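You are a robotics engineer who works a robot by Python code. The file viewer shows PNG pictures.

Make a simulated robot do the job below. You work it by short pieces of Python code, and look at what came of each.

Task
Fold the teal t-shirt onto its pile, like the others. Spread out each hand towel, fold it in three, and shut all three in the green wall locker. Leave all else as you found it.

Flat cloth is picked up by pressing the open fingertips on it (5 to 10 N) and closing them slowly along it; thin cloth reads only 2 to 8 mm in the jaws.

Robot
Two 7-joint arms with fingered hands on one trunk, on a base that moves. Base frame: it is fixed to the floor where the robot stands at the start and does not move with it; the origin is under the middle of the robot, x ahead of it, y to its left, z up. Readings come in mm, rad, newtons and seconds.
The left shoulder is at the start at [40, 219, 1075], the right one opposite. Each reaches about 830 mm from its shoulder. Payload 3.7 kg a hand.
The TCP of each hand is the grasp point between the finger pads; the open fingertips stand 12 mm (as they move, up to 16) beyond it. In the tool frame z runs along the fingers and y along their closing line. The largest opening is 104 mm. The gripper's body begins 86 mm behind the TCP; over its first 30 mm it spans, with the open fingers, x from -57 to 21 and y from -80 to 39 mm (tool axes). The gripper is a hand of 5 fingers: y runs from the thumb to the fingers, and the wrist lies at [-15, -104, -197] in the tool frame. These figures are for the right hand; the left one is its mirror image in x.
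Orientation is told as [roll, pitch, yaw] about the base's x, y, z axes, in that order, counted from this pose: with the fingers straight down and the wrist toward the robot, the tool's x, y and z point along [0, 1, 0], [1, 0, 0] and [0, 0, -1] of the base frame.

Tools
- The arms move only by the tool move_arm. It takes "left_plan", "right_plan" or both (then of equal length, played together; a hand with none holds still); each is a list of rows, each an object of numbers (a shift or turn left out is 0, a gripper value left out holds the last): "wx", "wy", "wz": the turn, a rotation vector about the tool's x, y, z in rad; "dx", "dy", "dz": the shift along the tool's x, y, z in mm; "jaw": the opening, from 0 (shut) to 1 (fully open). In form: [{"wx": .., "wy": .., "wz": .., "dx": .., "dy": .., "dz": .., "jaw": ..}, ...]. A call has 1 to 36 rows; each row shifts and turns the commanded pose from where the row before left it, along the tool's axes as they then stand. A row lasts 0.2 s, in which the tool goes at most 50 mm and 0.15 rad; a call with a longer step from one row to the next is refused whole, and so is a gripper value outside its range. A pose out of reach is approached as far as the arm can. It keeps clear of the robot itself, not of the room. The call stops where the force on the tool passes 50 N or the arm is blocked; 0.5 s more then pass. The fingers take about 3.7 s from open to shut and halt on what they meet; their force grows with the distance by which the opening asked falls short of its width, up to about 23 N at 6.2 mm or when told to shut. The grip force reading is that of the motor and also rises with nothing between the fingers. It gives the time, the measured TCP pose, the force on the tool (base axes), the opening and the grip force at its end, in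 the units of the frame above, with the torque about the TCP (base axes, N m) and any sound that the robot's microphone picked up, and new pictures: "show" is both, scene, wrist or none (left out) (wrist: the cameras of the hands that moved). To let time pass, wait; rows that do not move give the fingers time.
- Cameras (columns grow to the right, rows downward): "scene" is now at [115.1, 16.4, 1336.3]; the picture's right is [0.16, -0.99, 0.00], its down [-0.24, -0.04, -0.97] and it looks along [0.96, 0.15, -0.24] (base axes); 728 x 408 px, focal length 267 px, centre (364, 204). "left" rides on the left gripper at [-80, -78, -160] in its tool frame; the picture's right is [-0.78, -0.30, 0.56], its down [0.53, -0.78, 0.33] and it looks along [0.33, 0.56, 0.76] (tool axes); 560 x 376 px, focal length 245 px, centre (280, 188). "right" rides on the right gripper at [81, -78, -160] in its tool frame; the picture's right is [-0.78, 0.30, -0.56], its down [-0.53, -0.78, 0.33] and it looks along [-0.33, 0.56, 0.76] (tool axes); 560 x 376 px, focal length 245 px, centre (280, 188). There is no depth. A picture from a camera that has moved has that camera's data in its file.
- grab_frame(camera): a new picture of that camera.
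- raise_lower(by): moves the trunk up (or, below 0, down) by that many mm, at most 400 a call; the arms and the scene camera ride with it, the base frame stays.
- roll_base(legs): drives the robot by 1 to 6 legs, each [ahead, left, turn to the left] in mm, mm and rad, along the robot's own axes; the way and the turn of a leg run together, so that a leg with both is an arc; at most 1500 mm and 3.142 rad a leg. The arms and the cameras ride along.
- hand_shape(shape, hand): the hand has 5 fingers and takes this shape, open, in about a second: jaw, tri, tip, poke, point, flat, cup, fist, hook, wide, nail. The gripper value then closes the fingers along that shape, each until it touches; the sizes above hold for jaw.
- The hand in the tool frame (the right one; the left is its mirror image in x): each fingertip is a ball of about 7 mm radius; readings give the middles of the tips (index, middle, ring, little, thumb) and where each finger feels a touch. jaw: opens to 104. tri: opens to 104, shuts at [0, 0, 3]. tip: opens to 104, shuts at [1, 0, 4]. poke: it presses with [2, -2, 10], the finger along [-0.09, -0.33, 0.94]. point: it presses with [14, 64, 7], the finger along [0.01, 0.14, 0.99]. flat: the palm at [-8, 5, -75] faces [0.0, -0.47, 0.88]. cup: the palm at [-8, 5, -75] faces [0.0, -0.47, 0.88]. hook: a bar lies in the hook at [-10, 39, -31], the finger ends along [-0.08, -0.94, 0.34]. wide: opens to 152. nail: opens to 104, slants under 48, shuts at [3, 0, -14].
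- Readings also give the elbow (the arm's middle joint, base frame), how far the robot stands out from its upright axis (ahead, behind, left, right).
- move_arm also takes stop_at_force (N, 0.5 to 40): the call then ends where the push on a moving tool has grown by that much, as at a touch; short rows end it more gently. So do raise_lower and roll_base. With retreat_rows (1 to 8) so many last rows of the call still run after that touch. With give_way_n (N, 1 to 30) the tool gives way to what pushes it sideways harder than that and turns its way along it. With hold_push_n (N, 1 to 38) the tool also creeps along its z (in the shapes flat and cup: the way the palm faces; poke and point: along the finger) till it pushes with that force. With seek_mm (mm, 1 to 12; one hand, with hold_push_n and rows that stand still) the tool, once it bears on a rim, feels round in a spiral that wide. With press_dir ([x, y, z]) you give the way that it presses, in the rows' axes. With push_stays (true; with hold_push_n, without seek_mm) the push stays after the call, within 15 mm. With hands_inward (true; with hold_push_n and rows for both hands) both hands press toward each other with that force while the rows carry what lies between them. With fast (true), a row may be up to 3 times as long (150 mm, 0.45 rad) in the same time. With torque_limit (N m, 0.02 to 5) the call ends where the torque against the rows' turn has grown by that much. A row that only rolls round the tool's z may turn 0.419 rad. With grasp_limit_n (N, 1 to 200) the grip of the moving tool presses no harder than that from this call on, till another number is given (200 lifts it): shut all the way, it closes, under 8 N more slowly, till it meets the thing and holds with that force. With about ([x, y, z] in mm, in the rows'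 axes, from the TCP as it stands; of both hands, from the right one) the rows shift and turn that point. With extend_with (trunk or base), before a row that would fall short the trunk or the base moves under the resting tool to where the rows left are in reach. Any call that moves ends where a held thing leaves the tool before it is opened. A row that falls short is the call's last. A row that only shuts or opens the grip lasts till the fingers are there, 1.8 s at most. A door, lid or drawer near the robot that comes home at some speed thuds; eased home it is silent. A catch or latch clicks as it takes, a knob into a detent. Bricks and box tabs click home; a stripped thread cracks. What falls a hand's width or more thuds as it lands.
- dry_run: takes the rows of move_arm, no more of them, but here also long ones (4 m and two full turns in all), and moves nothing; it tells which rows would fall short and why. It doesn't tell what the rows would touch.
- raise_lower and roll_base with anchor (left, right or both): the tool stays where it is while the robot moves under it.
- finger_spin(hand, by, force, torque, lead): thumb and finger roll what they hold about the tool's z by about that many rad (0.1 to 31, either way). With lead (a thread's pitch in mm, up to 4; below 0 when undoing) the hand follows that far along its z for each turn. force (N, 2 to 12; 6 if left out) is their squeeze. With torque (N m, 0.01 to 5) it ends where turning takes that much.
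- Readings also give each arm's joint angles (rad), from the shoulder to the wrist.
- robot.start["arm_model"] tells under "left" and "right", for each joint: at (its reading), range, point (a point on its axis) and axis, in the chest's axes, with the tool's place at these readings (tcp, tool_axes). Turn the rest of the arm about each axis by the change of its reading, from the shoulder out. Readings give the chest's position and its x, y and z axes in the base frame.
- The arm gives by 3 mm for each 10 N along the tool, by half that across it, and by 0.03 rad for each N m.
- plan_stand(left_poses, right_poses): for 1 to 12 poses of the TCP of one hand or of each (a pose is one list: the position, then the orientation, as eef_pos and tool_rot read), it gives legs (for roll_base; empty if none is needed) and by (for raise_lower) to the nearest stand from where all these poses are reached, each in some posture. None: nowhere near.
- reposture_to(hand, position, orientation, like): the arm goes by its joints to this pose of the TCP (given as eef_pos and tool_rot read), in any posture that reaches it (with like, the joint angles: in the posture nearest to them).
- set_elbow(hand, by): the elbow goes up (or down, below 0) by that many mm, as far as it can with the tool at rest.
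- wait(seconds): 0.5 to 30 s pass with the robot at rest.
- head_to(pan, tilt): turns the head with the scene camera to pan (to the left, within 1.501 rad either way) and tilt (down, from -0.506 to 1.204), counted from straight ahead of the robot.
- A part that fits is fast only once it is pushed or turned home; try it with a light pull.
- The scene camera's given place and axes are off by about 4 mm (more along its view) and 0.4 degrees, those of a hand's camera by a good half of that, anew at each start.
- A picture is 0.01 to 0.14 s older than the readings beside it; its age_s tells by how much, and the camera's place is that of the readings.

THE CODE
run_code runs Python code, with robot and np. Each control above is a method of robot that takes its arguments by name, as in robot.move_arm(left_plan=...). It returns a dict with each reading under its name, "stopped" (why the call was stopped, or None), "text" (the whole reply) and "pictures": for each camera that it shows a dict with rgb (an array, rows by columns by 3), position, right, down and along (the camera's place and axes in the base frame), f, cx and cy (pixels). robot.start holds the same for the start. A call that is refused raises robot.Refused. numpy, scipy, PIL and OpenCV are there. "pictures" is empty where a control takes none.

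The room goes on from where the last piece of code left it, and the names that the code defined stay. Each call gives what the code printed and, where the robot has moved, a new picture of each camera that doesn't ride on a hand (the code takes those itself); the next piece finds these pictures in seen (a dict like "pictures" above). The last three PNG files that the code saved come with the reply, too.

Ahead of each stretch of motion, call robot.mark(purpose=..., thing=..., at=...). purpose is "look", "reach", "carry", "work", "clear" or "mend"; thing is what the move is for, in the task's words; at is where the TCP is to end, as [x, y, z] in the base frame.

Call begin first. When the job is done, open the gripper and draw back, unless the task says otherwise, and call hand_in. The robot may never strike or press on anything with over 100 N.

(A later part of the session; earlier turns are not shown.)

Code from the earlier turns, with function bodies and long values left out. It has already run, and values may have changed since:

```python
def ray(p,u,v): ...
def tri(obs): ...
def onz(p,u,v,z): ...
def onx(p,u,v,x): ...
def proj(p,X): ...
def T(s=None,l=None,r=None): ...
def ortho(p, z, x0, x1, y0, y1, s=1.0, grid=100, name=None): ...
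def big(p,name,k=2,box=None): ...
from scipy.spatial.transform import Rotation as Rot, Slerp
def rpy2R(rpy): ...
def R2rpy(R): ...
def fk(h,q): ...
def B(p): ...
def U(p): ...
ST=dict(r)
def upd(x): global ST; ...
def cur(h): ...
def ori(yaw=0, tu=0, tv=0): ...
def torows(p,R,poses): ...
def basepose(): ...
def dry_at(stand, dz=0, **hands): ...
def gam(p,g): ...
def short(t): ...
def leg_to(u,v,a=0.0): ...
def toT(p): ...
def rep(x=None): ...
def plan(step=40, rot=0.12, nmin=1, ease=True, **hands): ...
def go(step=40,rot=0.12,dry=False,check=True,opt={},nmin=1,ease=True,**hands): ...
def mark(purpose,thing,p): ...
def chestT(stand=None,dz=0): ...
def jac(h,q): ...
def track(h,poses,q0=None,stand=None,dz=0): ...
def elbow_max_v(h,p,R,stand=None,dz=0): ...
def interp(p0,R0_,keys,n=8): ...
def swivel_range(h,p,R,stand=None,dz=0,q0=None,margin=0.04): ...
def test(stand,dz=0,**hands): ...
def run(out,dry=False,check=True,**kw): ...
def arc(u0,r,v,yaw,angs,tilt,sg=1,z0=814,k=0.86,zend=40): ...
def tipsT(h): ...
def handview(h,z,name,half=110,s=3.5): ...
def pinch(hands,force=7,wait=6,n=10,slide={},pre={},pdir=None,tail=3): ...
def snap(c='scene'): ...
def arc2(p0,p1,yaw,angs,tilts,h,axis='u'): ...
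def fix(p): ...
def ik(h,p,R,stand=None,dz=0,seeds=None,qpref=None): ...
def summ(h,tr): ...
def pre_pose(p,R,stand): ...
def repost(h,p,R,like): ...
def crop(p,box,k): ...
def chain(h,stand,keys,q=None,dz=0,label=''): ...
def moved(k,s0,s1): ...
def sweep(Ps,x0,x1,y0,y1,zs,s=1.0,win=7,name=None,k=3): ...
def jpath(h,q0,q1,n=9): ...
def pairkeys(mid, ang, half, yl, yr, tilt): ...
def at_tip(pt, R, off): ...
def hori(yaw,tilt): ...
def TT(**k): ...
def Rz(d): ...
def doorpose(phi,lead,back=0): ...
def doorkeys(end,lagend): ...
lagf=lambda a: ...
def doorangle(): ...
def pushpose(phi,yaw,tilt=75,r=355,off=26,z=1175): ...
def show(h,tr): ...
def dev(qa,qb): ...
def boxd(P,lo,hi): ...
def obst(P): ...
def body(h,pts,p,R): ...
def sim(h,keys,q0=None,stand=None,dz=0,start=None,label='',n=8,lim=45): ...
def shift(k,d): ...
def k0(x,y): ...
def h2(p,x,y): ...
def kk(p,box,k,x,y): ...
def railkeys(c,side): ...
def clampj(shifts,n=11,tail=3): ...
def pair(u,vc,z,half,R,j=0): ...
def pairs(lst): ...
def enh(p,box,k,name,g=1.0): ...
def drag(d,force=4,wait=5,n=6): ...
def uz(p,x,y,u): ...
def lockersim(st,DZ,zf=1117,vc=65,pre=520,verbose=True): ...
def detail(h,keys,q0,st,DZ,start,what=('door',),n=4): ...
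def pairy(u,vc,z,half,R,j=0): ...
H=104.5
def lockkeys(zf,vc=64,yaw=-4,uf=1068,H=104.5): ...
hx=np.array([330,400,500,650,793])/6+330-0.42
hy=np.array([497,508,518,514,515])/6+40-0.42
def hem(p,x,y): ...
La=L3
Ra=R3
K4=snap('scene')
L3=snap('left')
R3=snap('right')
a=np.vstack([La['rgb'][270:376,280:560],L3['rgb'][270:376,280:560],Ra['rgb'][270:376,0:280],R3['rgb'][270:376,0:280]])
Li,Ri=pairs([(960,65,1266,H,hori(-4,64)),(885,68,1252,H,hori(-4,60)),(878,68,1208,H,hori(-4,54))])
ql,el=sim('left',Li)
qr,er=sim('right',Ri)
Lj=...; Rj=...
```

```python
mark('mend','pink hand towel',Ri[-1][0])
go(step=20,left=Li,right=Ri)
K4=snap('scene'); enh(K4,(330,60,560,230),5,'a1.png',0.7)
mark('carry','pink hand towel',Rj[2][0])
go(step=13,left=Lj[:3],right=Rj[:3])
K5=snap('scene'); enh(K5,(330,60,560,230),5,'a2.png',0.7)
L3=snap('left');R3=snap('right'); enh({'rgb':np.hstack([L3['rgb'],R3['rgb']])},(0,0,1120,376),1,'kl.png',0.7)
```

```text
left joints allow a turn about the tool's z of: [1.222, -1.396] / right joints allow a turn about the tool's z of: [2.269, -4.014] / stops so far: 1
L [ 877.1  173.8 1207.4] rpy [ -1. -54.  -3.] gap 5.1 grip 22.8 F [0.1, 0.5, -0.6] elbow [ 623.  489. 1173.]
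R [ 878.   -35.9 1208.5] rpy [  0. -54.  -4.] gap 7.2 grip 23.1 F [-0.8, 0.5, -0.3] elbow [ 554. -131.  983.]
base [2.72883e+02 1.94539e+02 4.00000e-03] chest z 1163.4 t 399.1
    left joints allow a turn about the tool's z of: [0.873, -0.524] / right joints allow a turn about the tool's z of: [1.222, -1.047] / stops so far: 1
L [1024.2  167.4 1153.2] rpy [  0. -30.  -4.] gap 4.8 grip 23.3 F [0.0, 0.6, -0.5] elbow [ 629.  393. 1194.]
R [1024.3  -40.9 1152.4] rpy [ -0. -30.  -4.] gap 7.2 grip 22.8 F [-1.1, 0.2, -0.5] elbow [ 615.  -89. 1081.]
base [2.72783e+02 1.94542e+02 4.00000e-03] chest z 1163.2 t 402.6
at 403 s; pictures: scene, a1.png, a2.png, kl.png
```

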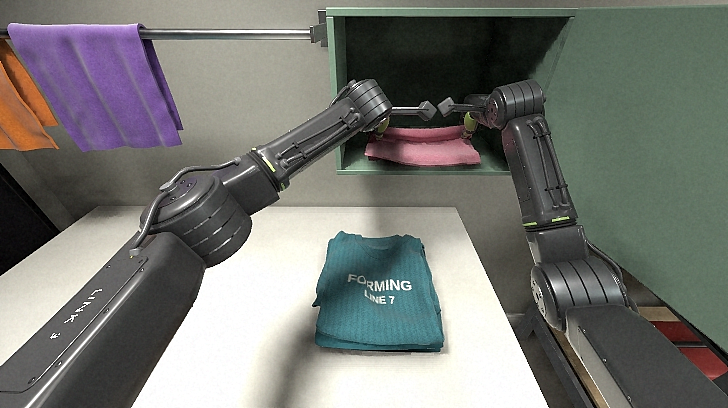

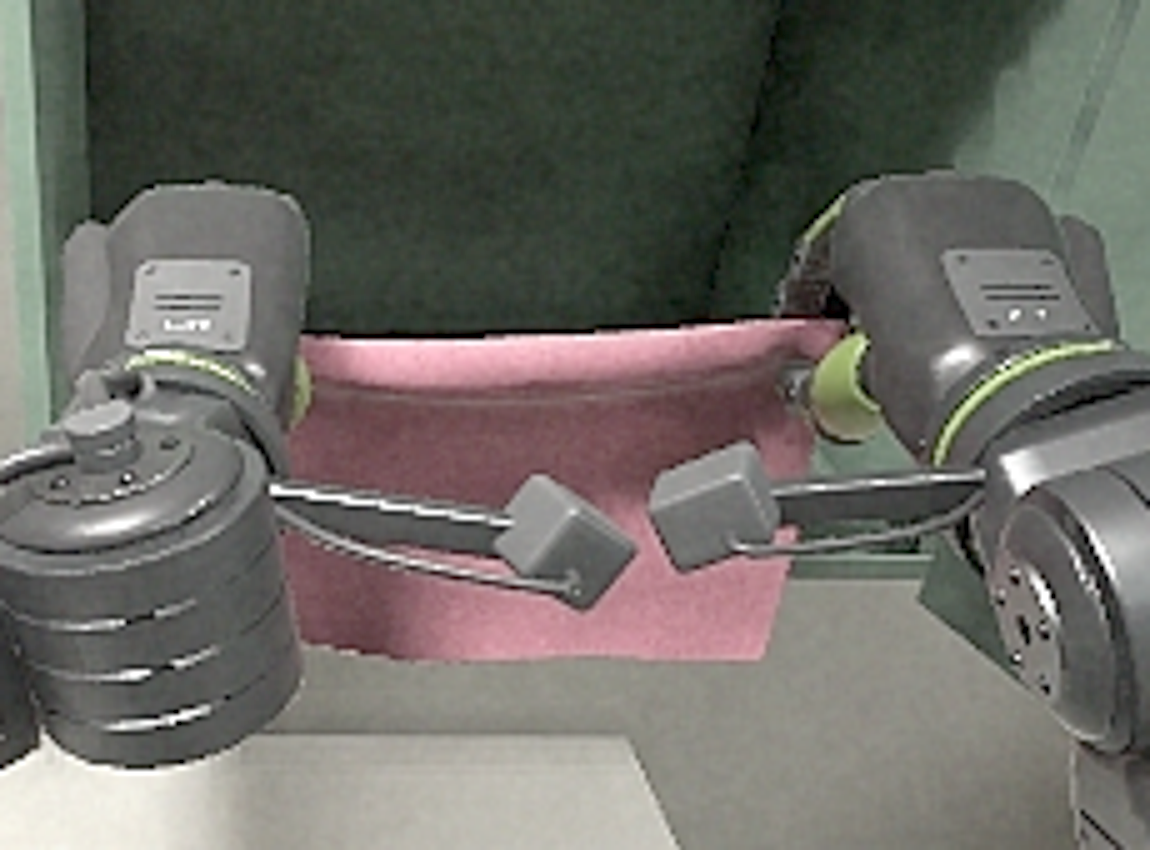

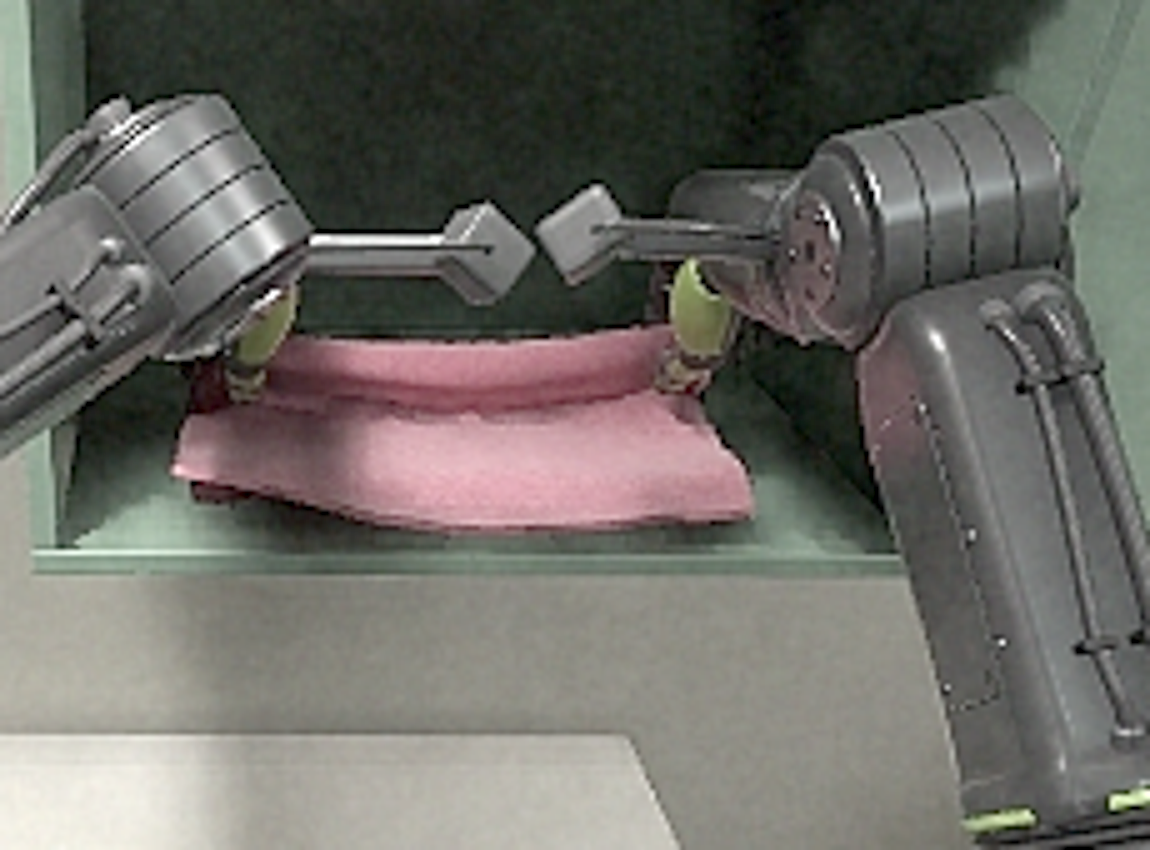

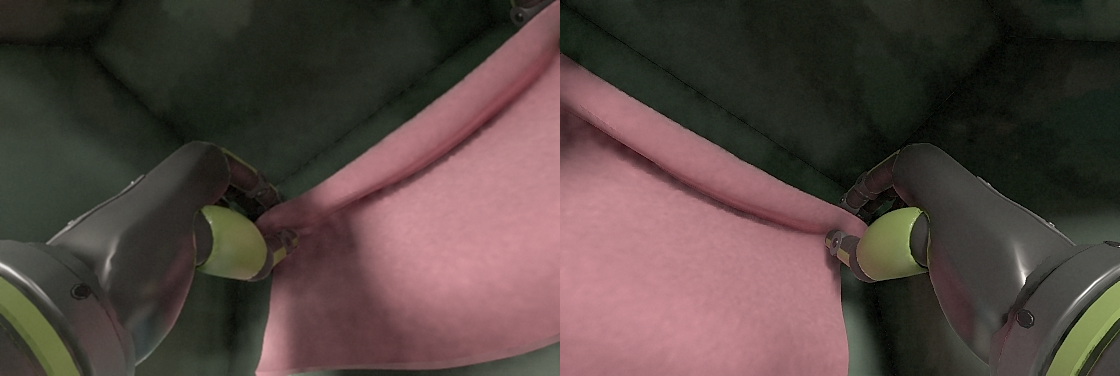

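```python
def k5(p,x,y): return kk(p,(330,60),5,x,y)
print([np.round(onz(*k5(K5,x,y),1119)) for x,y in [(195,498),(470,533),(745,522)]])
Lj,Rj=pairs([(1036,63.5,1153,H,hori(-4,30),0.16),(1050,63.5,1156,H,hori(-4,33),0.34)])
sim('left',Lj); sim('right',Rj)
mark('clear','pink hand towel',Rj[-1][0])
go(step=6,nmin=7,ease=False,left=Lj,right=Rj)
K5=snap('scene'); enh(K5,(330,60,560,230),5,'a2.png',0.7)
L3=snap('left');R3=snap('right'); enh(L3,(0,0,560,376),2,'kl.png',0.7); enh(R3,(0,0,560,376),2,'kr.png',0.7)
```

```text
[array([ 952.,  191., 1119.]), array([ 918.,   70., 1119.]), array([ 929.,  -55., 1119.])]
   left err 0.001 margins [1.31 0.29 1.31 0.56 2.28 1.02 2.12] q_end [ 1.66 -0.11 -1.25  0.59  0.55 -0.85  0.84] elbow end [ 623.  362. 1198.] max v 385.0 min z 1195.0
       near: {'lockL': (4, 'wrist'), 'lockB': (38, 'thumb')}
   right err 0.001 margins [1.68 0.61 2.25 1.   2.67 0.82 2.75] q_end [ 1.29  0.21 -0.31  1.03  0.17 -1.06  0.24] elbow end [ 618.  -81. 1095.] max v -81.0 min z 1085.0
       near: {'door': (-7, 'upper'), 'lockR': (13, 'fing'), 'lockB': (38, 'thumb')}
    left joints allow a turn about the tool's z of: [0.524, -0.349] / right joints allow a turn about the tool's z of: [1.222, -1.047] / stops so far: 1
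L [1049.9  168.3 1155.9] rpy [  0. -33.  -4.] gap 34.6 grip 0.0 F [-0.1, 0.6, -0.3] elbow [ 624.  374. 1211.]
R [1049.5  -40.8 1156.2] rpy [ -0. -33.  -4.] gap 35.9 grip 0.1 F [-0.7, 0.2, -0.2] elbow [ 618.  -83. 1090.]
base [2.72783e+02 1.94542e+02 4.00000e-03] chest z 1163.7 t 405.4
at 405 s; pictures: scene, a2.png, kl.png, kr.png
```

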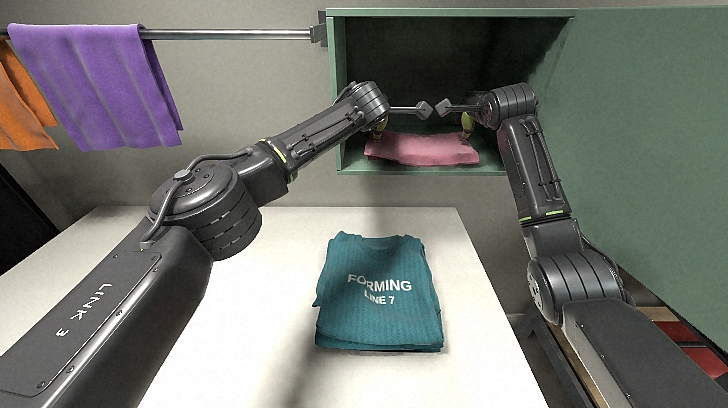

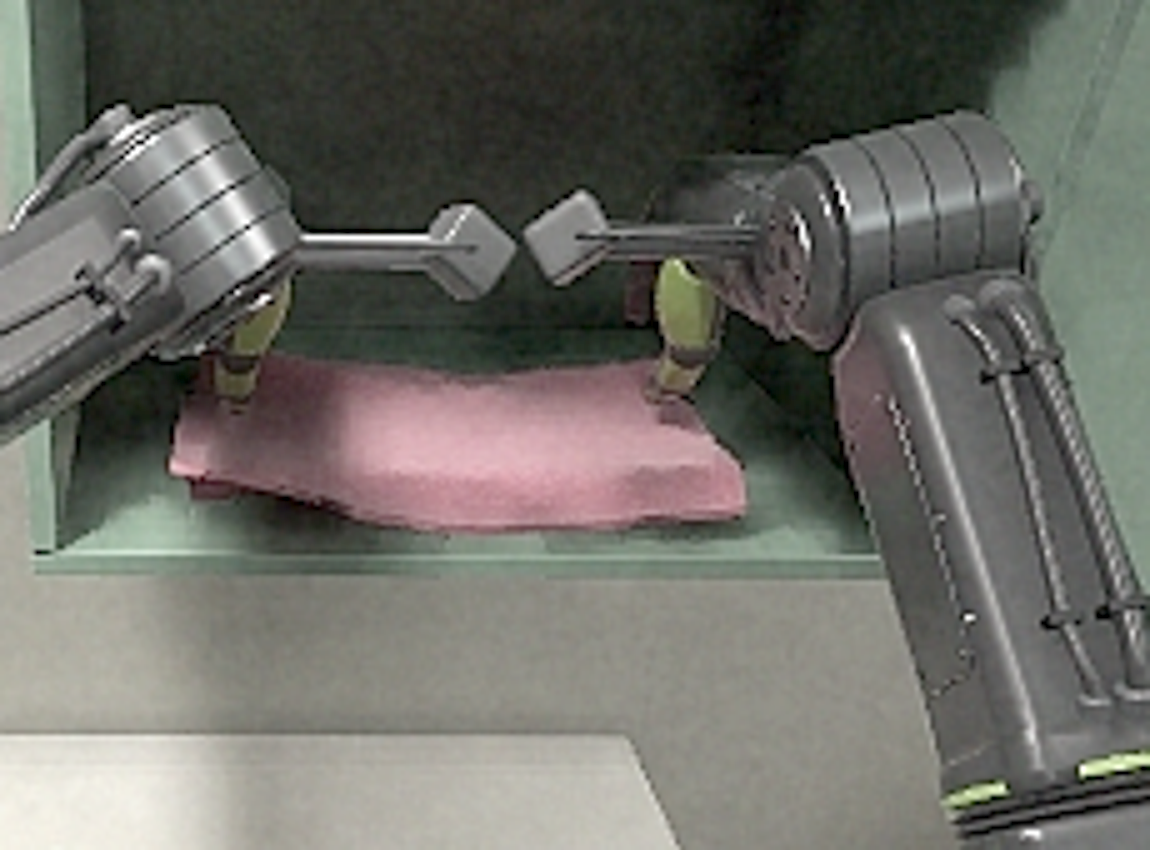

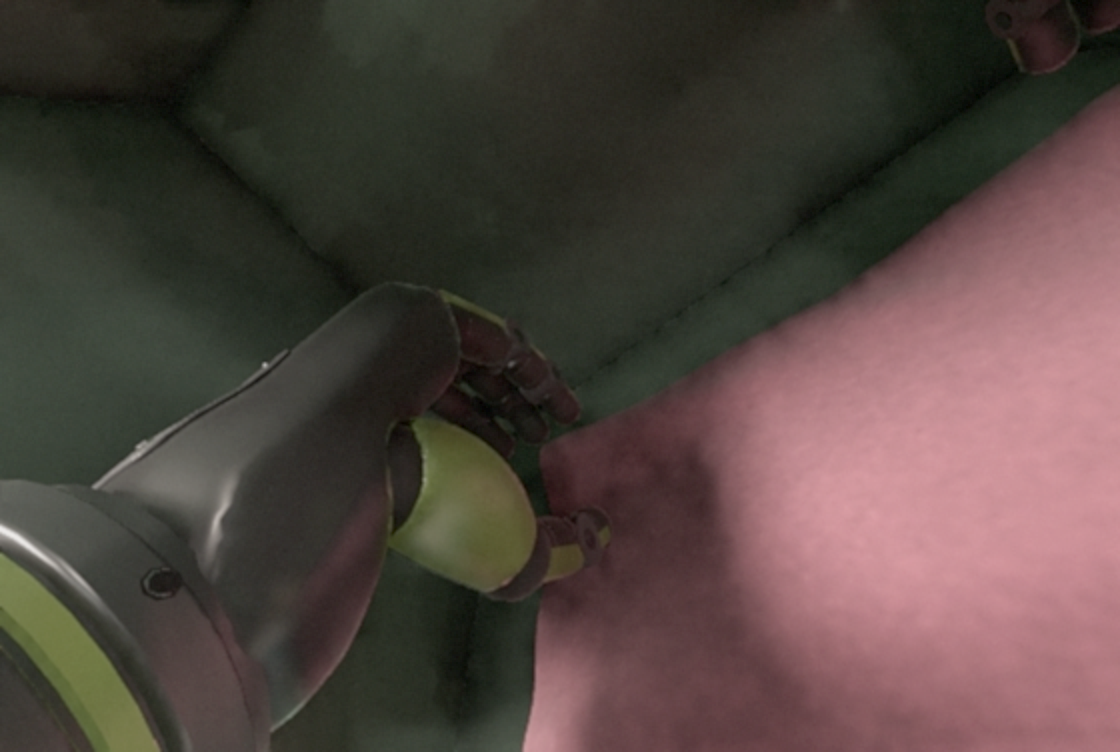

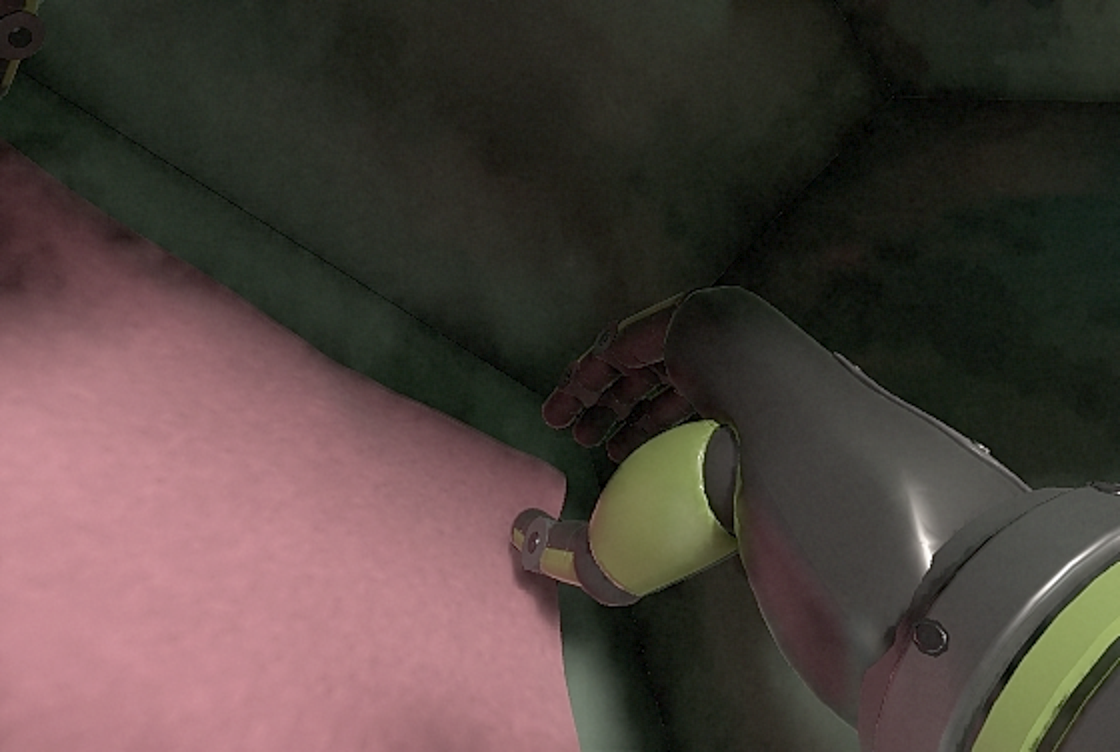

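```python
Lj,Rj=pairs([(1030,64,1185,H,hori(-4,40),0.4),(940,66,1195,H,hori(-4,50),0.5),(862,85,1190,H,hori(-2,58),0.6)])
sim('left',Lj); sim('right',Rj)
mark('clear','pink hand towel',Rj[-1][0])
go(step=26,left=Lj,right=Rj)
K5=snap('scene'); enh(K5,(330,60,560,230),5,'a2.png',0.7)
L3=snap('left');R3=snap('right'); enh(L3,(0,0,560,376),2,'kl.png',0.7); enh(R3,(0,0,560,376),2,'kr.png',0.7)
```

```text
left err 0.002 margins [1.25 0.32 1.03 0.6  2.2  0.49 1.46] q_end [ 1.66  0.35 -1.53  1.9   0.02 -1.52  1.54] elbow end [ 615.  505. 1193.] max v 505.0 min z 1193.0
       near: {'lockL': (6, 'wrist'), 'lockB': (41, 'thumb')}
   right err 0.001 margins [1.7  0.61 2.26 0.37 2.7  0.82 2.58] q_end [ 0.73  0.36 -0.22  2.14 -0.01 -1.18  0.42] elbow end [ 528. -130.  955.] max v -83.0 min z 955.0
       near: {'door': (-10, 'fore'), 'lockR': (13, 'fing'), 'lockB': (41, 'thumb')}
    left joints allow a turn about the tool's z of: [1.571, -1.396] / right joints allow a turn about the tool's z of: [1.396, -4.712] / stops so far: 1
L [ 862.   189.7 1189.3] rpy [ -1. -58.  -2.] gap 61.8 grip 0.1 F [-0.2, 0.7, -0.3] elbow [ 616.  506. 1195.]
R [ 861.6  -19.1 1190.4] rpy [  0. -58.  -2.] gap 60.6 grip 0.2 F [-0.2, -0.4, -0.1] elbow [ 530. -128.  954.]
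base [2.72787e+02 1.94642e+02 4.00000e-03] chest z 1163.6 t 408.2
at 408 s; pictures: scene, a2.png, kl.png, kr.png
```

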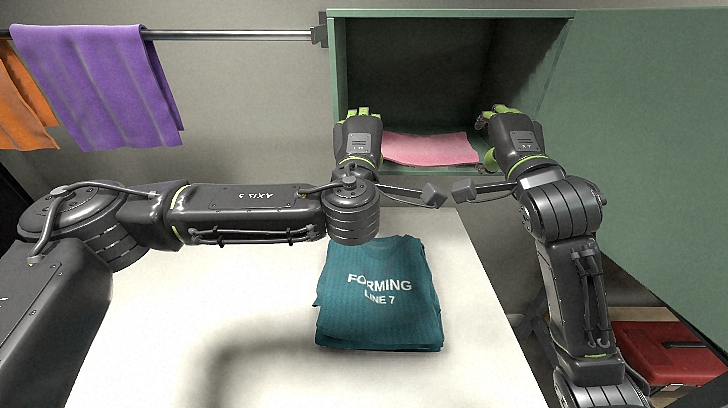

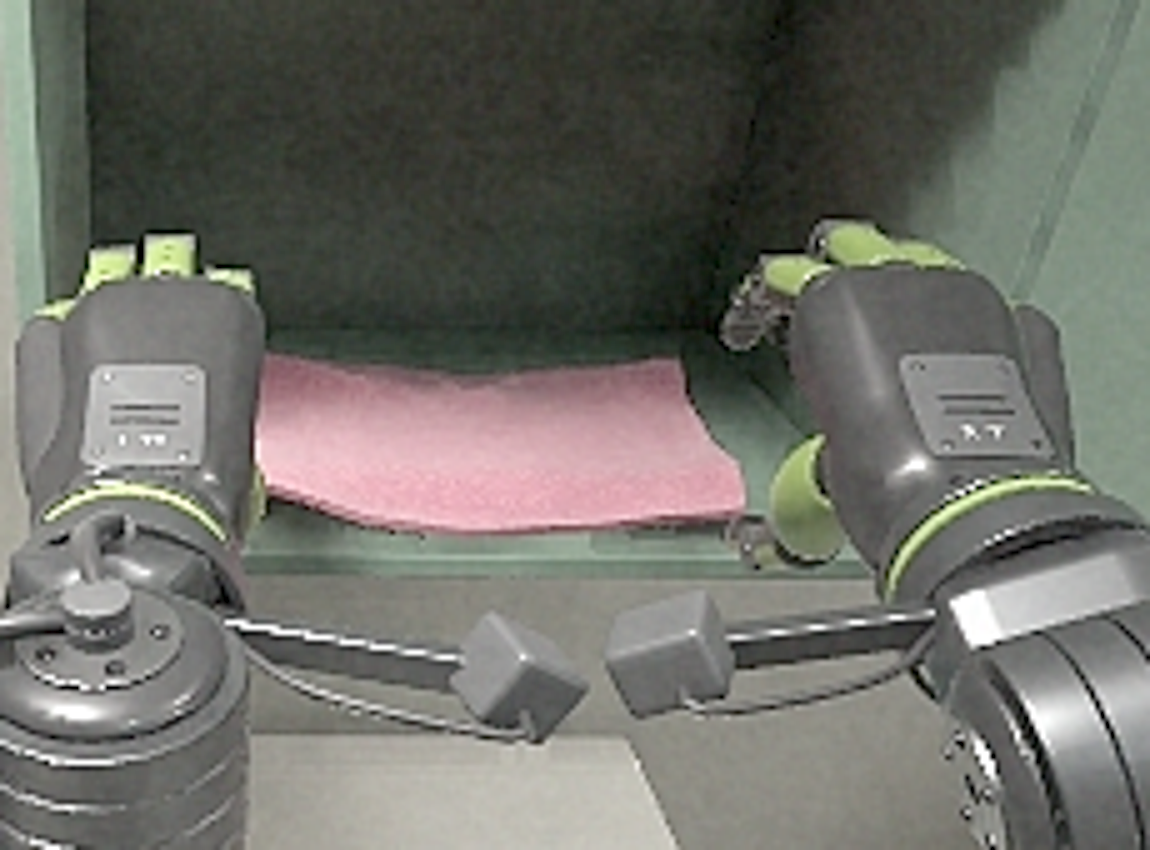

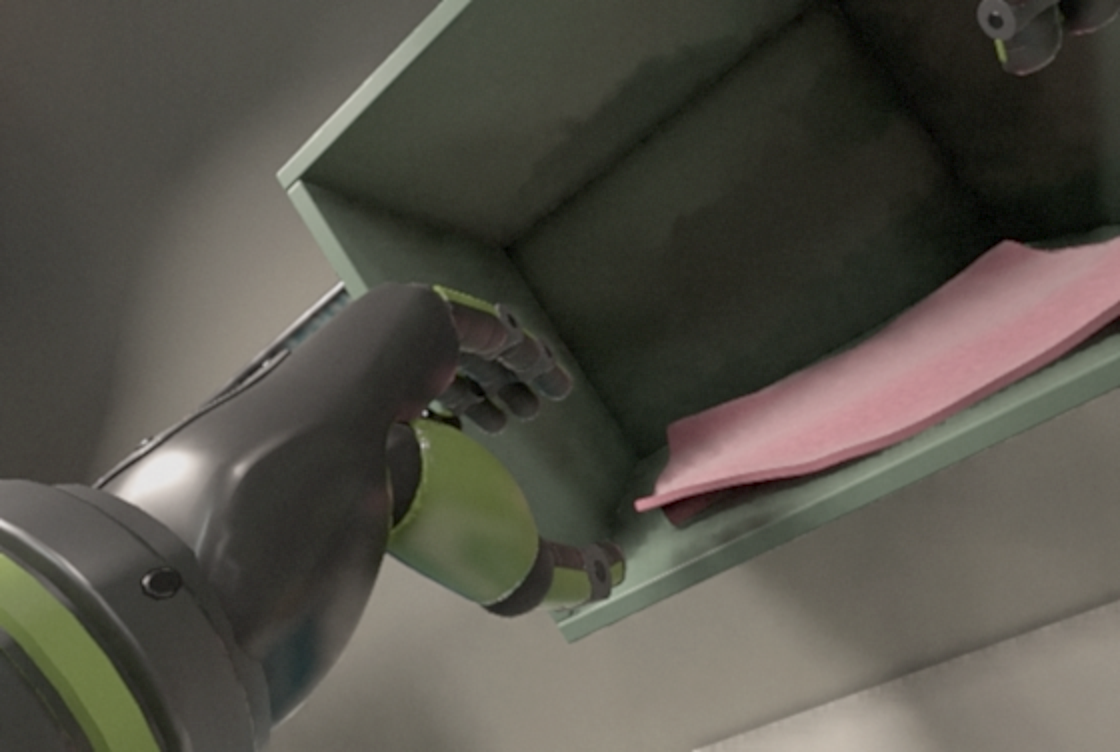

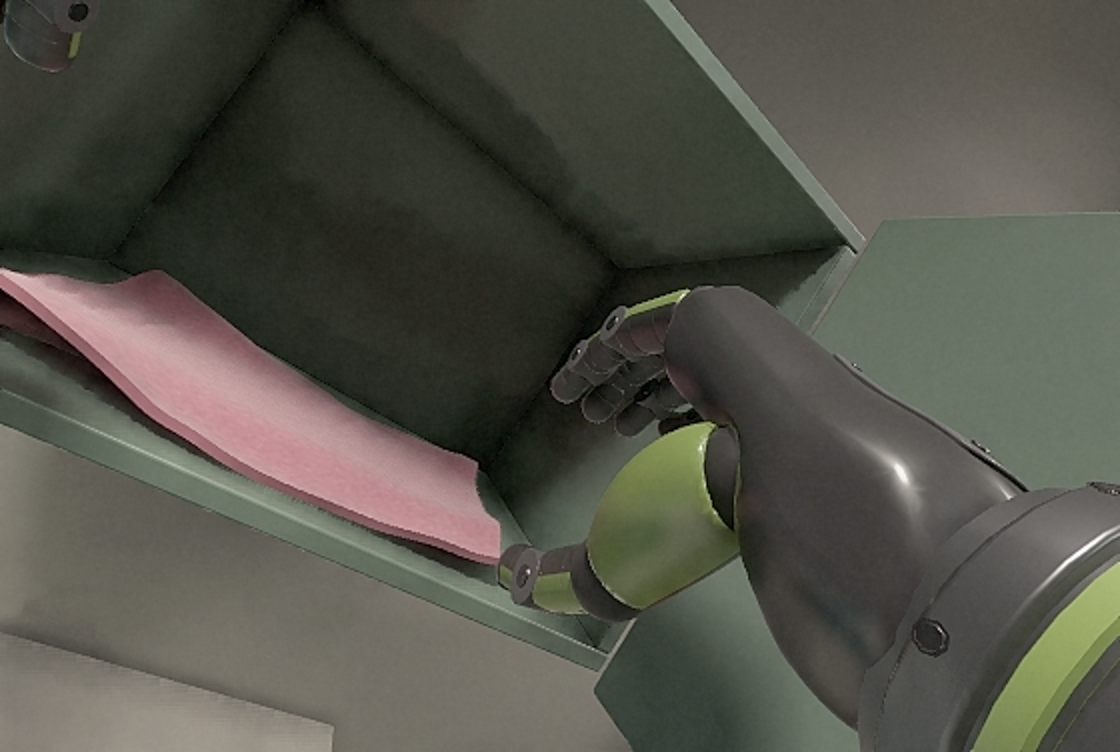

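```python
print('far-left',tri([h2(L3,668,425),h2(R3,160,270)]))
print('far-right',tri([h2(L3,1005,240),h2(R3,477,462),k5(K5,680,358)]))
print('front-right',tri([h2(R3,498,560),k5(K5,745,512)]))
print('doubled front-left',np.round(onz(*h2(L3,677,527),1118)),'top',np.round(onx(*h2(L3,662,508),945)))
print('hem left',[np.round(onx(*h2(L3,637,505),u)) for u in (915,925,935)])
print('hem mid',np.round(onz(*h2(R3,200,452),1118)),np.round(onz(*h2(L3,900,440),1118)), 'floor edge',np.round(onz(*h2(R3,200,478),1117)),np.round(onz(*h2(L3,900,456),1117)))
```

```text
far-left (array([1084. ,  187.7, 1149.3]), [3.3, 3.3])
far-right (array([1074.6,  -64.1, 1142.8]), [4.1, 3.5, 0.7])
front-right (array([ 917. ,  -49.1, 1130.2]), [0.8, 0.8])
doubled front-left [ 957.  194. 1118.] top [ 945.  191. 1135.]
hem left [array([ 915.,  193., 1150.]), array([ 925.,  196., 1147.]), array([ 935.,  199., 1145.])]
hem mid [ 915.   90. 1118.] [ 925.   79. 1118.] floor edge [ 896.   84. 1117.] [ 912.   84. 1117.]
at 408 s; pictures: none, as the robot has not moved
```

```python
u0,v0,a0=basepose()
def railsim(st,cl,cr,Lk,Rk,DZ=0,pull=None):
    ql,el=sim('left',Lk,label='pre '); qr,er=sim('right',Rk,label='pre ')
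    u0,v0,a0=basepose(); A=Rz(np.degrees(st[2]-a0))
    def mv(e,s0,s1,dz=0):
        A=Rz(np.degrees(s1[2]-s0[2])); return (A@(e[0]-[s0[0],s0[1],0])+[s1[0],s1[1],dz],A@e[1])
    el=mv(el,(u0,v0,a0),st,DZ); er=mv(er,(u0,v0,a0),st,DZ)
    ql,el=sim('left',railkeys(cl,1),q0=ql,stand=st,dz=DZ,start=el,label='grip ',lim=60); qr,er=sim('right',railkeys(cr,-1),q0=qr,stand=st,dz=DZ,start=er,label='grip ')
    if pull:
        ql,el=sim('left',pull[0],q0=ql,stand=st,dz=DZ,start=el,label='pull ',lim=60); qr,er=sim('right',pull[1],q0=qr,stand=st,dz=DZ,start=er,label='pull ')
    return ql,el,qr,er
for vb in (700,730):
    off=742-vb
    Lk,Rk=pairs([(830,v0-40+off/2,1175,H,ori(0,80),0.66),(u0+530,v0+off,1160,H,ori(0,100),0.68)])
    pull=pairs([(900,742-20,1205,106,ori(0,112)),(810,vb-10,1280,106,ori(0,92))])
    print('==',vb); railsim((290,vb,0.0),(968,860,1140),(970,628,1147),Lk,Rk,pull=pull)
```

```text
== 700
pre    left err 0.0 margins [1.32 0.79 0.63 0.39 1.73 0.32 1.05] q_end [ 1.45  0.76 -1.93  2.05 -1.13 -1.69  1.96] elbow end [ 552.  620. 1128.] max v 620.0 min z 1128.0
       near: {'lockL': (40, 'fing')}
pre    right err 0.001 margins [1.34 0.11 2.06 0.31 0.91 0.87 1.26] q_end [ 0.29  0.03 -0.51  1.97 -1.95 -0.49  1.74] elbow end [422. -21. 865.] max v 74.0 min z 863.0
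       near: {'door': (31, 'fore'), 'table': (0, 'upper')}
grip    left err 0.002 margins [1.53 0.7  0.63 0.52 1.54 0.25 0.42] q_end [ 1.35  0.3  -1.87  0.89 -1.3  -1.68  2.58] elbow end [ 630.  995. 1090.] max v 1119.0 min z 1085.0
       near: {'curt': (58, 'upper')}
grip    right err 0.002 margins [1.49 0.39 1.79 0.61 0.5  0.75 0.39] q_end [ 0.97 -0.01 -0.77  0.74 -2.36 -1.26  2.61] elbow end [600. 500. 998.] max v 500.0 min z 871.0
       near: {'table': (3, 'upper')}
pull    left err 0.002 margins [1.28 0.75 0.69 0.29 1.57 0.33 0.48] q_end [ 1.69  0.67 -1.68  2.22 -0.63 -1.6   1.66] elbow end [ 588. 1102. 1193.] max v 1103.0 min z 1097.0
       near: {}
pull    right err 0.002 margins [1.6  0.24 1.81 0.26 0.52 0.83 0.45] q_end [ 0.63  0.16 -0.45  2.25 -0.7  -0.75  0.68] elbow end [529. 440. 920.] max v 538.0 min z 891.0
       near: {'table': (23, 'upper')}
== 730
pre    left err 0.0 margins [1.32 0.78 0.62 0.41 1.76 0.27 1.09] q_end [ 1.46  0.66 -1.94  2.03 -1.1  -1.74  1.91] elbow end [ 571.  594. 1129.] max v 594.0 min z 1129.0
       near: {'lockL': (41, 'fing')}
pre    right err 0.001 margins [1.29 0.04 2.25 0.31 1.79 0.87 2.27] q_end [ 0.14 -0.36 -0.13  2.01 -0.55  0.23  0.17] elbow end [374.  91. 874.] max v 92.0 min z 864.0
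       near: {'door': (30, 'fore'), 'table': (0, 'upper')}
grip    left err 0.002 margins [1.52 0.63 0.62 0.55 1.57 0.22 0.45] q_end [ 1.35  0.23 -1.89  0.86 -1.27 -1.69  2.55] elbow end [ 634. 1003. 1090.] max v 1124.0 min z 1085.0
       near: {'curt': (53, 'upper')}
grip    right err 0.002 margins [1.32 0.   2.35 0.56 2.32 0.87 2.84] q_end [ 0.84 -0.31  0.21  0.81 -0.34  1.14 -0.07] elbow end [570. 605. 978.] max v 635.0 min z 877.0
       near: {'table': (19, 'upper')}
pull    left err 0.002 margins [1.26 0.68 0.67 0.29 1.6  0.32 0.52] q_end [ 1.71  0.67 -1.7   2.22 -0.62 -1.61  1.67] elbow end [ 588. 1132. 1198.] max v 1132.0 min z 1098.0
       near: {'curt': (45, 'upper')}
pull    right err 0.0 margins [1.58 0.06 2.31 0.26 2.36 0.96 2.78] q_end [ 0.51 -0.16 -0.25  2.25 -0.43 -0.55  0.18] elbow end [500. 566. 901.] max v 617.0 min z 892.0
       near: {'table': (24, 'upper')}
at 408 s; pictures: none, as the robot has not moved
```

```python
def railsim(st,cl,cr,Lk,Rk,DZ=0,pull=None,ql0=None,qr0=None,swL=None,swR=None):
    ql,el=sim('left',Lk,label='pre ',q0=ql0); qr,er=sim('right',Rk,label='pre ',q0=qr0)
    u0,v0,a0=basepose()
    el=mvp(el,(u0,v0,a0),st,DZ); er=mvp(er,(u0,v0,a0),st,DZ)
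    if swL is not None: ql,e=swiv('left',ql,el,st,DZ,swL); print('   left elbow ->',np.round(e),np.round(ql,2))
    if swR is not None: qr,e=swiv('right',qr,er,st,DZ,swR); print('   right elbow ->',np.round(e),np.round(qr,2))
    ql,el=sim('left',railkeys(cl,1),q0=ql,stand=st,dz=DZ,start=el,label='grip ',lim=70); qr,er=sim('right',railkeys(cr,-1),q0=qr,stand=st,dz=DZ,start=er,label='grip ')
    if pull:
        ql,el=sim('left',pull[0],q0=ql,stand=st,dz=DZ,start=el,label='pull ',lim=70); qr,er=sim('right',pull[1],q0=qr,stand=st,dz=DZ,start=er,label='pull ')
    return ql,el,qr,er
def mvp(e,s0,s1,dz=0):
    A=Rz(np.degrees(s1[2]-s0[2])); return (A@(e[0]-[s0[0],s0[1],0])+[s1[0],s1[1],dz],A@e[1])
def swiv(h,q,e,st,DZ,by):
    q=np.array(q,float); t=track(h,[e],q0=q,stand=st,dz=DZ)[-1]; z0=t[1][3][2]; E=t[1][3]
    for it in range(200):
        best=None
        P,Q,pts=fk(h,q); J=np.zeros((6,7))
        for i in range(7):
            qq=q.copy(); qq[i]+=1e-5; P2_,Q2,_=fk(h,qq); J[:3,i]=(P2_-P)/1e-5/300; J[3:,i]=Rot.from_matrix(Q2@Q.T).as_rotvec()/1e-5
        n=np.linalg.svd(J)[2][-1]
        c=[track(h,[e],q0=q+s*0.03*n,stand=st,dz=DZ)[-1] for s in (1,-1)]
        t=max(c,key=lambda t:np.sign(by)*t[1][3][2])
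        if np.sign(by)*(t[1][3][2]-E[2])<=0.01: break
        q=np.array(t[0]); E=t[1][3]
        if abs(E[2]-z0)>=abs(by): break
    return q,E
for vb,swL,swR in ((742,-130,None),(742,-130,50),(715,None,70)):
    off=742-vb
    Lk,Rk=pairs([(858,v0-50+off/2,1200,H,ori(0,75),0.66),(u0+585,v0+off,1200,H,ori(0,92),0.68)])
    pull=pairs([(900,742-10,1205,106,ori(0,112)),(810,vb-10,1280,106,ori(0,92))])
    print('==',vb,swL,swR); railsim((290,vb,0.0),(968,860,1140),(970,628,1147),Lk,Rk,pull=pull,swL=swL,swR=swR)
```

```text
== 742 -130 None
pre    left err 0.002 margins [1.31 0.77 0.77 0.5  2.04 0.48 1.12] q_end [ 1.54  0.63 -1.79  1.96 -0.82 -1.53  1.88] elbow end [ 578.  587. 1153.] max v 587.0 min z 1153.0
       near: {'lockL': (37, 'fing')}
pre    right err 0.002 margins [1.56 0.24 2.25 0.36 1.94 0.86 2.3 ] q_end [ 0.41 -0.16 -0.21  1.97 -0.92 -0.21  0.7 ] elbow end [457.  31. 886.] max v 31.0 min z 886.0
       near: {'door': (25, 'fore'), 'table': (18, 'upper')}
   left elbow -> [ 565. 1121. 1023.] [ 1.    0.58 -1.13  1.96 -1.05 -1.13  1.59]
grip    left err 0.002 margins [1.86 0.6  1.28 0.61 1.03 0.55 0.46] q_end [ 1.11  0.2  -1.28  0.84 -1.82 -1.44  2.54] elbow end [ 614. 1007. 1030.] max v 1119.0 min z 999.0
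       near: {'curt': (58, 'upper')}
grip    right err 0.002 margins [1.52 0.01 2.32 0.6  1.83 0.88 2.28] q_end [ 0.84 -0.31  0.25  0.84 -0.38  1.13 -0.03] elbow end [569. 615. 976.] max v 644.0 min z 889.0
       near: {'table': (21, 'upper')}
pull    left err 0.0 margins [1.87 0.65 1.29 0.29 1.06 0.61 0.54] q_end [ 1.07  0.55 -1.    2.22 -0.8  -1.23  1.23] elbow end [ 579. 1114. 1039.] max v 1115.0 min z 1016.0
       near: {'curt': (62, 'upper')}
pull    right err 0.0 margins [1.58 0.05 2.3  0.26 2.3  0.97 2.71] q_end [ 0.52 -0.12 -0.27  2.25 -0.47 -0.57  0.24] elbow end [503. 568. 901.] max v 632.0 min z 892.0
       near: {'table': (24, 'upper')}
== 742 -130 50
pre    left err 0.002 margins [1.31 0.77 0.77 0.5  2.04 0.48 1.12] q_end [ 1.54  0.63 -1.79  1.96 -0.82 -1.53  1.88] elbow end [ 578.  587. 1153.] max v 587.0 min z 1153.0
       near: {'lockL': (37, 'fing')}
pre    right err 0.002 margins [1.56 0.24 2.25 0.36 1.94 0.86 2.3 ] q_end [ 0.41 -0.16 -0.21  1.97 -0.92 -0.21  0.7 ] elbow end [457.  31. 886.] max v 31.0 min z 886.0
       near: {'door': (25, 'fore'), 'table': (18, 'upper')}
   left elbow -> [ 565. 1121. 1023.] [ 1.    0.58 -1.13  1.96 -1.05 -1.13  1.59]
   right elbow -> [456. 652. 902.] [ 0.38 -0.42 -0.03  1.97  0.66 -0.15 -1.07]
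grip    left err 0.002 margins [1.86 0.6  1.28 0.61 1.03 0.55 0.46] q_end [ 1.11  0.2  -1.28  0.84 -1.82 -1.44  2.54] elbow end [ 614. 1007. 1030.] max v 1119.0 min z 999.0
       near: {'curt': (58, 'upper')}
grip    right err 0.002 margins [1.53 0.11 2.01 0.6  2.08 0.84 1.95] q_end [ 0.89  0.02 -0.55  0.84  0.58  1.17 -0.42] elbow end [587. 528. 978.] max v 618.0 min z 882.0
       near: {'table': (14, 'upper')}
pull    left err 0.0 margins [1.87 0.65 1.29 0.29 1.06 0.61 0.54] q_end [ 1.07  0.55 -1.    2.22 -0.8  -1.23  1.23] elbow end [ 579. 1114. 1039.] max v 1115.0 min z 1016.0
       near: {'curt': (62, 'upper')}
pull    right err 0.001 margins [1.57 0.01 2.03 0.26 2.03 0.92 1.85] q_end [ 0.47 -0.36 -0.14  2.25 -0.14 -0.49 -0.26] elbow end [481. 639. 910.] max v 646.0 min z 890.0
       near: {'table': (22, 'upper')}
== 715 None 70
pre    left err 0.002 margins [1.31 0.78 0.78 0.48 2.01 0.49 1.08] q_end [ 1.53  0.72 -1.78  1.98 -0.85 -1.48  1.92] elbow end [ 563.  609. 1151.] max v 609.0 min z 1151.0
       near: {'lockL': (36, 'fing')}
pre    right err 0.002 margins [1.56 0.17 2.22 0.36 1.78 0.86 2.22] q_end [ 0.41 -0.23 -0.24  1.93 -1.08 -0.2   0.78] elbow end [454.  56. 890.] max v 56.0 min z 889.0
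       near: {'door': (26, 'fore'), 'table': (21, 'upper')}
   right elbow -> [450. 643. 909.] [ 0.37 -0.48 -0.07  1.93  0.74 -0.11 -1.22]
grip    left err 0.002 margins [1.46 0.67 0.69 0.58 1.51 0.27 0.44] q_end [ 1.33  0.27 -1.83  0.88 -1.33 -1.67  2.56] elbow end [ 630. 1001. 1085.] max v 1124.0 min z 1080.0
       near: {'curt': (53, 'upper')}
grip    right err 0.002 margins [1.53 0.06 1.95 0.63 2.01 0.81 1.81] q_end [ 0.92 -0.02 -0.61  0.78  0.62  1.2  -0.47] elbow end [592. 516. 986.] max v 605.0 min z 886.0
       near: {'table': (18, 'upper')}
pull    left err 0.002 margins [1.32 0.72 0.73 0.29 1.54 0.35 0.51] q_end [ 1.65  0.68 -1.64  2.22 -0.64 -1.59  1.63] elbow end [ 589. 1118. 1184.] max v 1119.0 min z 1092.0
       near: {'curt': (58, 'upper')}
pull    right err 0.002 margins [1.58 0.14 1.97 0.26 0.42 0.89 0.55] q_end [ 0.63  0.17 -0.45  2.25  2.44  0.76 -2.45] elbow end [530. 453. 921.] max v 581.0 min z 891.0
       near: {'table': (23, 'upper')}
at 408 s; pictures: none, as the robot has not moved
```

```python
for vb,swL,swR in ((725,None,70),(725,None,110),(735,-100,90)):
    Lk,Rk=pairs([(835,110,1195,H,ori(0,72),0.68)])
    pull=pairs([(900,742-10,1205,106,ori(0,112)),(810,vb-20,1280,106,ori(0,92))])
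    print('==',vb,swL,swR); railsim((290,vb,0.0),(968,860,1140),(970,628,1147),Lk,Rk,pull=pull,swL=swL,swR=swR)
```

```text
== 725 None 70
pre    left err 0.001 margins [1.31 0.76 0.91 0.48 2.56 0.36 1.37] q_end [ 1.63  0.4  -1.66  2.03 -0.31 -1.65  1.63] elbow end [ 610.  522. 1181.] max v 522.0 min z 1181.0
       near: {'lockL': (40, 'fing')}
pre    right err 0.001 margins [1.69 0.7  2.33 0.27 2.64 0.85 2.52] q_end [ 0.54  0.3  -0.23  2.24 -0.22 -0.89  0.48] elbow end [ 487. -113.  914.] max v -113.0 min z 914.0
       near: {'door': (22, 'fore')}
   right elbow -> [509. 314. 986.] [ 0.72  0.69 -0.56  2.24 -0.35 -1.02  1.01]
grip    left err 0.002 margins [1.36 0.64 0.59 0.5  1.59 0.21 0.44] q_end [ 1.36  0.23 -1.92  0.86 -1.24 -1.7   2.56] elbow end [ 635. 1000. 1093.] max v 1080.0 min z 1089.0
       near: {}
grip    right err 0.002 margins [1.67 0.47 1.71 0.32 0.61 0.74 0.4 ] q_end [ 0.98  0.07 -0.85  0.8  -2.25 -1.27  2.6 ] elbow end [601. 499. 998.] max v 499.0 min z 909.0
       near: {'table': (41, 'upper')}
pull    left err 0.002 margins [1.23 0.69 0.64 0.3  1.62 0.3  0.5 ] q_end [ 1.73  0.63 -1.73  2.21 -0.61 -1.65  1.68] elbow end [ 594. 1116. 1205.] max v 1117.0 min z 1102.0
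       near: {'curt': (60, 'upper')}
pull    right err 0.001 margins [1.68 0.52 1.73 0.25 0.64 0.81 0.46] q_end [ 0.66  0.26 -0.48  2.26 -0.7  -0.8   0.79] elbow end [533. 433. 931.] max v 485.0 min z 902.0
       near: {'table': (34, 'upper')}
== 725 None 110
pre    left err 0.001 margins [1.31 0.76 0.91 0.48 2.56 0.36 1.37] q_end [ 1.63  0.4  -1.66  2.03 -0.31 -1.65  1.63] elbow end [ 610.  522. 1181.] max v 522.0 min z 1181.0
       near: {'lockL': (40, 'fing')}
pre    right err 0.001 margins [1.69 0.7  2.33 0.27 2.64 0.85 2.52] q_end [ 0.54  0.3  -0.23  2.24 -0.22 -0.89  0.48] elbow end [ 487. -113.  914.] max v -113.0 min z 914.0
       near: {'door': (22, 'fore')}
   right elbow -> [ 512.  285. 1026.] [ 0.86  0.81 -0.75  2.24 -0.38 -1.08  1.2 ]
grip    left err 0.002 margins [1.36 0.64 0.59 0.5  1.59 0.21 0.44] q_end [ 1.36  0.23 -1.92  0.86 -1.24 -1.7   2.56] elbow end [ 635. 1000. 1093.] max v 1080.0 min z 1089.0
       near: {}
grip    right err 0.002 margins [1.84 0.51 1.53 0.32 0.79 0.67 0.44] q_end [ 1.03  0.11 -1.03  0.8  -2.07 -1.33  2.56] elbow end [ 608.  488. 1011.] max v 488.0 min z 950.0
       near: {}
pull    left err 0.002 margins [1.23 0.69 0.64 0.3  1.62 0.3  0.5 ] q_end [ 1.73  0.63 -1.73  2.21 -0.61 -1.65  1.68] elbow end [ 594. 1116. 1205.] max v 1117.0 min z 1102.0
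       near: {'curt': (60, 'upper')}
pull    right err 0.0 margins [1.87 0.57 1.55 0.25 0.82 0.74 0.51] q_end [ 0.8   0.47 -0.67  2.26 -0.76 -0.98  1.03] elbow end [548. 375. 974.] max v 471.0 min z 951.0
       near: {}
== 735 -100 90
pre    left err 0.001 margins [1.31 0.76 0.91 0.48 2.56 0.36 1.37] q_end [ 1.63  0.4  -1.66  2.03 -0.31 -1.65  1.63] elbow end [ 610.  522. 1181.] max v 522.0 min z 1181.0
       near: {'lockL': (40, 'fing')}
pre    right err 0.001 margins [1.69 0.7  2.33 0.27 2.64 0.85 2.52] q_end [ 0.54  0.3  -0.23  2.24 -0.22 -0.89  0.48] elbow end [ 487. -113.  914.] max v -113.0 min z 914.0
       near: {'door': (22, 'fore')}
   left elbow -> [ 620. 1051. 1077.] [ 1.26  0.37 -1.27  2.03 -0.51 -1.5   1.29]
   right elbow -> [ 511.  310. 1004.] [ 0.78  0.75 -0.65  2.24 -0.36 -1.05  1.1 ]
grip    left err 0.002 margins [1.75 0.63 1.07 0.5  1.22 0.46 0.47] q_end [ 1.19  0.23 -1.48  0.85 -1.64 -1.52  2.53] elbow end [ 621. 1009. 1049.] max v 1094.0 min z 1033.0
       near: {}
grip    right err 0.002 margins [1.74 0.52 1.64 0.32 0.69 0.72 0.41] q_end [ 0.99  0.11 -0.92  0.83 -2.17 -1.28  2.59] elbow end [ 602.  496. 1002.] max v 496.0 min z 927.0
       near: {}
pull    left err 0.0 margins [1.69 0.69 1.09 0.3  1.24 0.51 0.54] q_end [ 1.28  0.6  -1.24  2.21 -0.76 -1.39  1.37] elbow end [ 593. 1119. 1093.] max v 1122.0 min z 1050.0
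       near: {'curt': (55, 'upper')}
pull    right err 0.0 margins [1.76 0.56 1.66 0.25 0.71 0.79 0.48] q_end [ 0.72  0.36 -0.56  2.26 -0.74 -0.88  0.9 ] elbow end [540. 415. 949.] max v 481.0 min z 923.0
       near: {}
at 408 s; pictures: none, as the robot has not moved
```

```python
Lk,Rk=pairs([(835,110,1195,H,ori(0,72),0.68)])
mark('reach','purple hand towel',[973,646,1172])
go(step=20,left=Lk,right=Rk)
rep(robot.roll_base(legs=[leg_to(292,725,0.0)]))
rep(robot.set_elbow(hand='right',by=75))
print(ST['right_joint angles'])
K2=snap('scene'); L2=snap('left');R2=snap('right')
big(K2,'k2.png',4,(200,20,460,200)); big(L2,'kl.png',2); big(R2,'kr.png',2)
```

```text
left joints allow a turn about the tool's z of: [1.92, -1.571] / right joints allow a turn about the tool's z of: [0.524, -5.236] / stops so far: 1
L [ 834.9  215.2 1194.9] rpy [  1. -72.  -1.] gap 70.9 grip 0.1 F [-0.1, 0.6, -0.4] elbow [ 612.  523. 1184.]
R [ 835.3    5.4 1195.1] rpy [ -1. -72.   1.] gap 69.0 grip 0.0 F [-0.4, 0.1, -0.1] elbow [ 489. -118.  915.]
base [2.72883e+02 1.94539e+02 4.00000e-03] chest z 1163.2 t 409.7
    stops so far: 1
L [ 850.1  736.2 1195.2] rpy [ -0. -72.   1.] gap 70.9 grip 0.0 F [-0.2, 0.8, -0.6] elbow [ 626. 1043. 1183.]
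R [ 852.   526.  1195.1] rpy [ -1. -72.   1.] gap 69.0 grip 0.1 F [-0.5, -0.1, -0.1] elbow [505. 402. 914.]
base [2.88055e+02 7.15234e+02 1.10000e-02] chest z 1163.0 t 413.3
    stops so far: 1
L [ 849.7  735.4 1195.2] rpy [ -0. -72.   1.] gap 70.9 grip 0.1 F [-0.2, 0.6, -0.6] elbow [ 626. 1043. 1183.]
R [ 852.1  524.8 1195. ] rpy [ -1. -72.   1.] gap 69.0 grip 0.1 F [-0.4, 0.1, 0.1] elbow [511. 298. 992.]
base [2.88158e+02 7.15330e+02 1.10000e-02] chest z 1163.3 t 414.5
[0.733, 0.714, -0.579, 2.255, -0.356, -1.025, 1.033]
at 415 s; pictures: scene, k2.png, kl.png, kr.png
```

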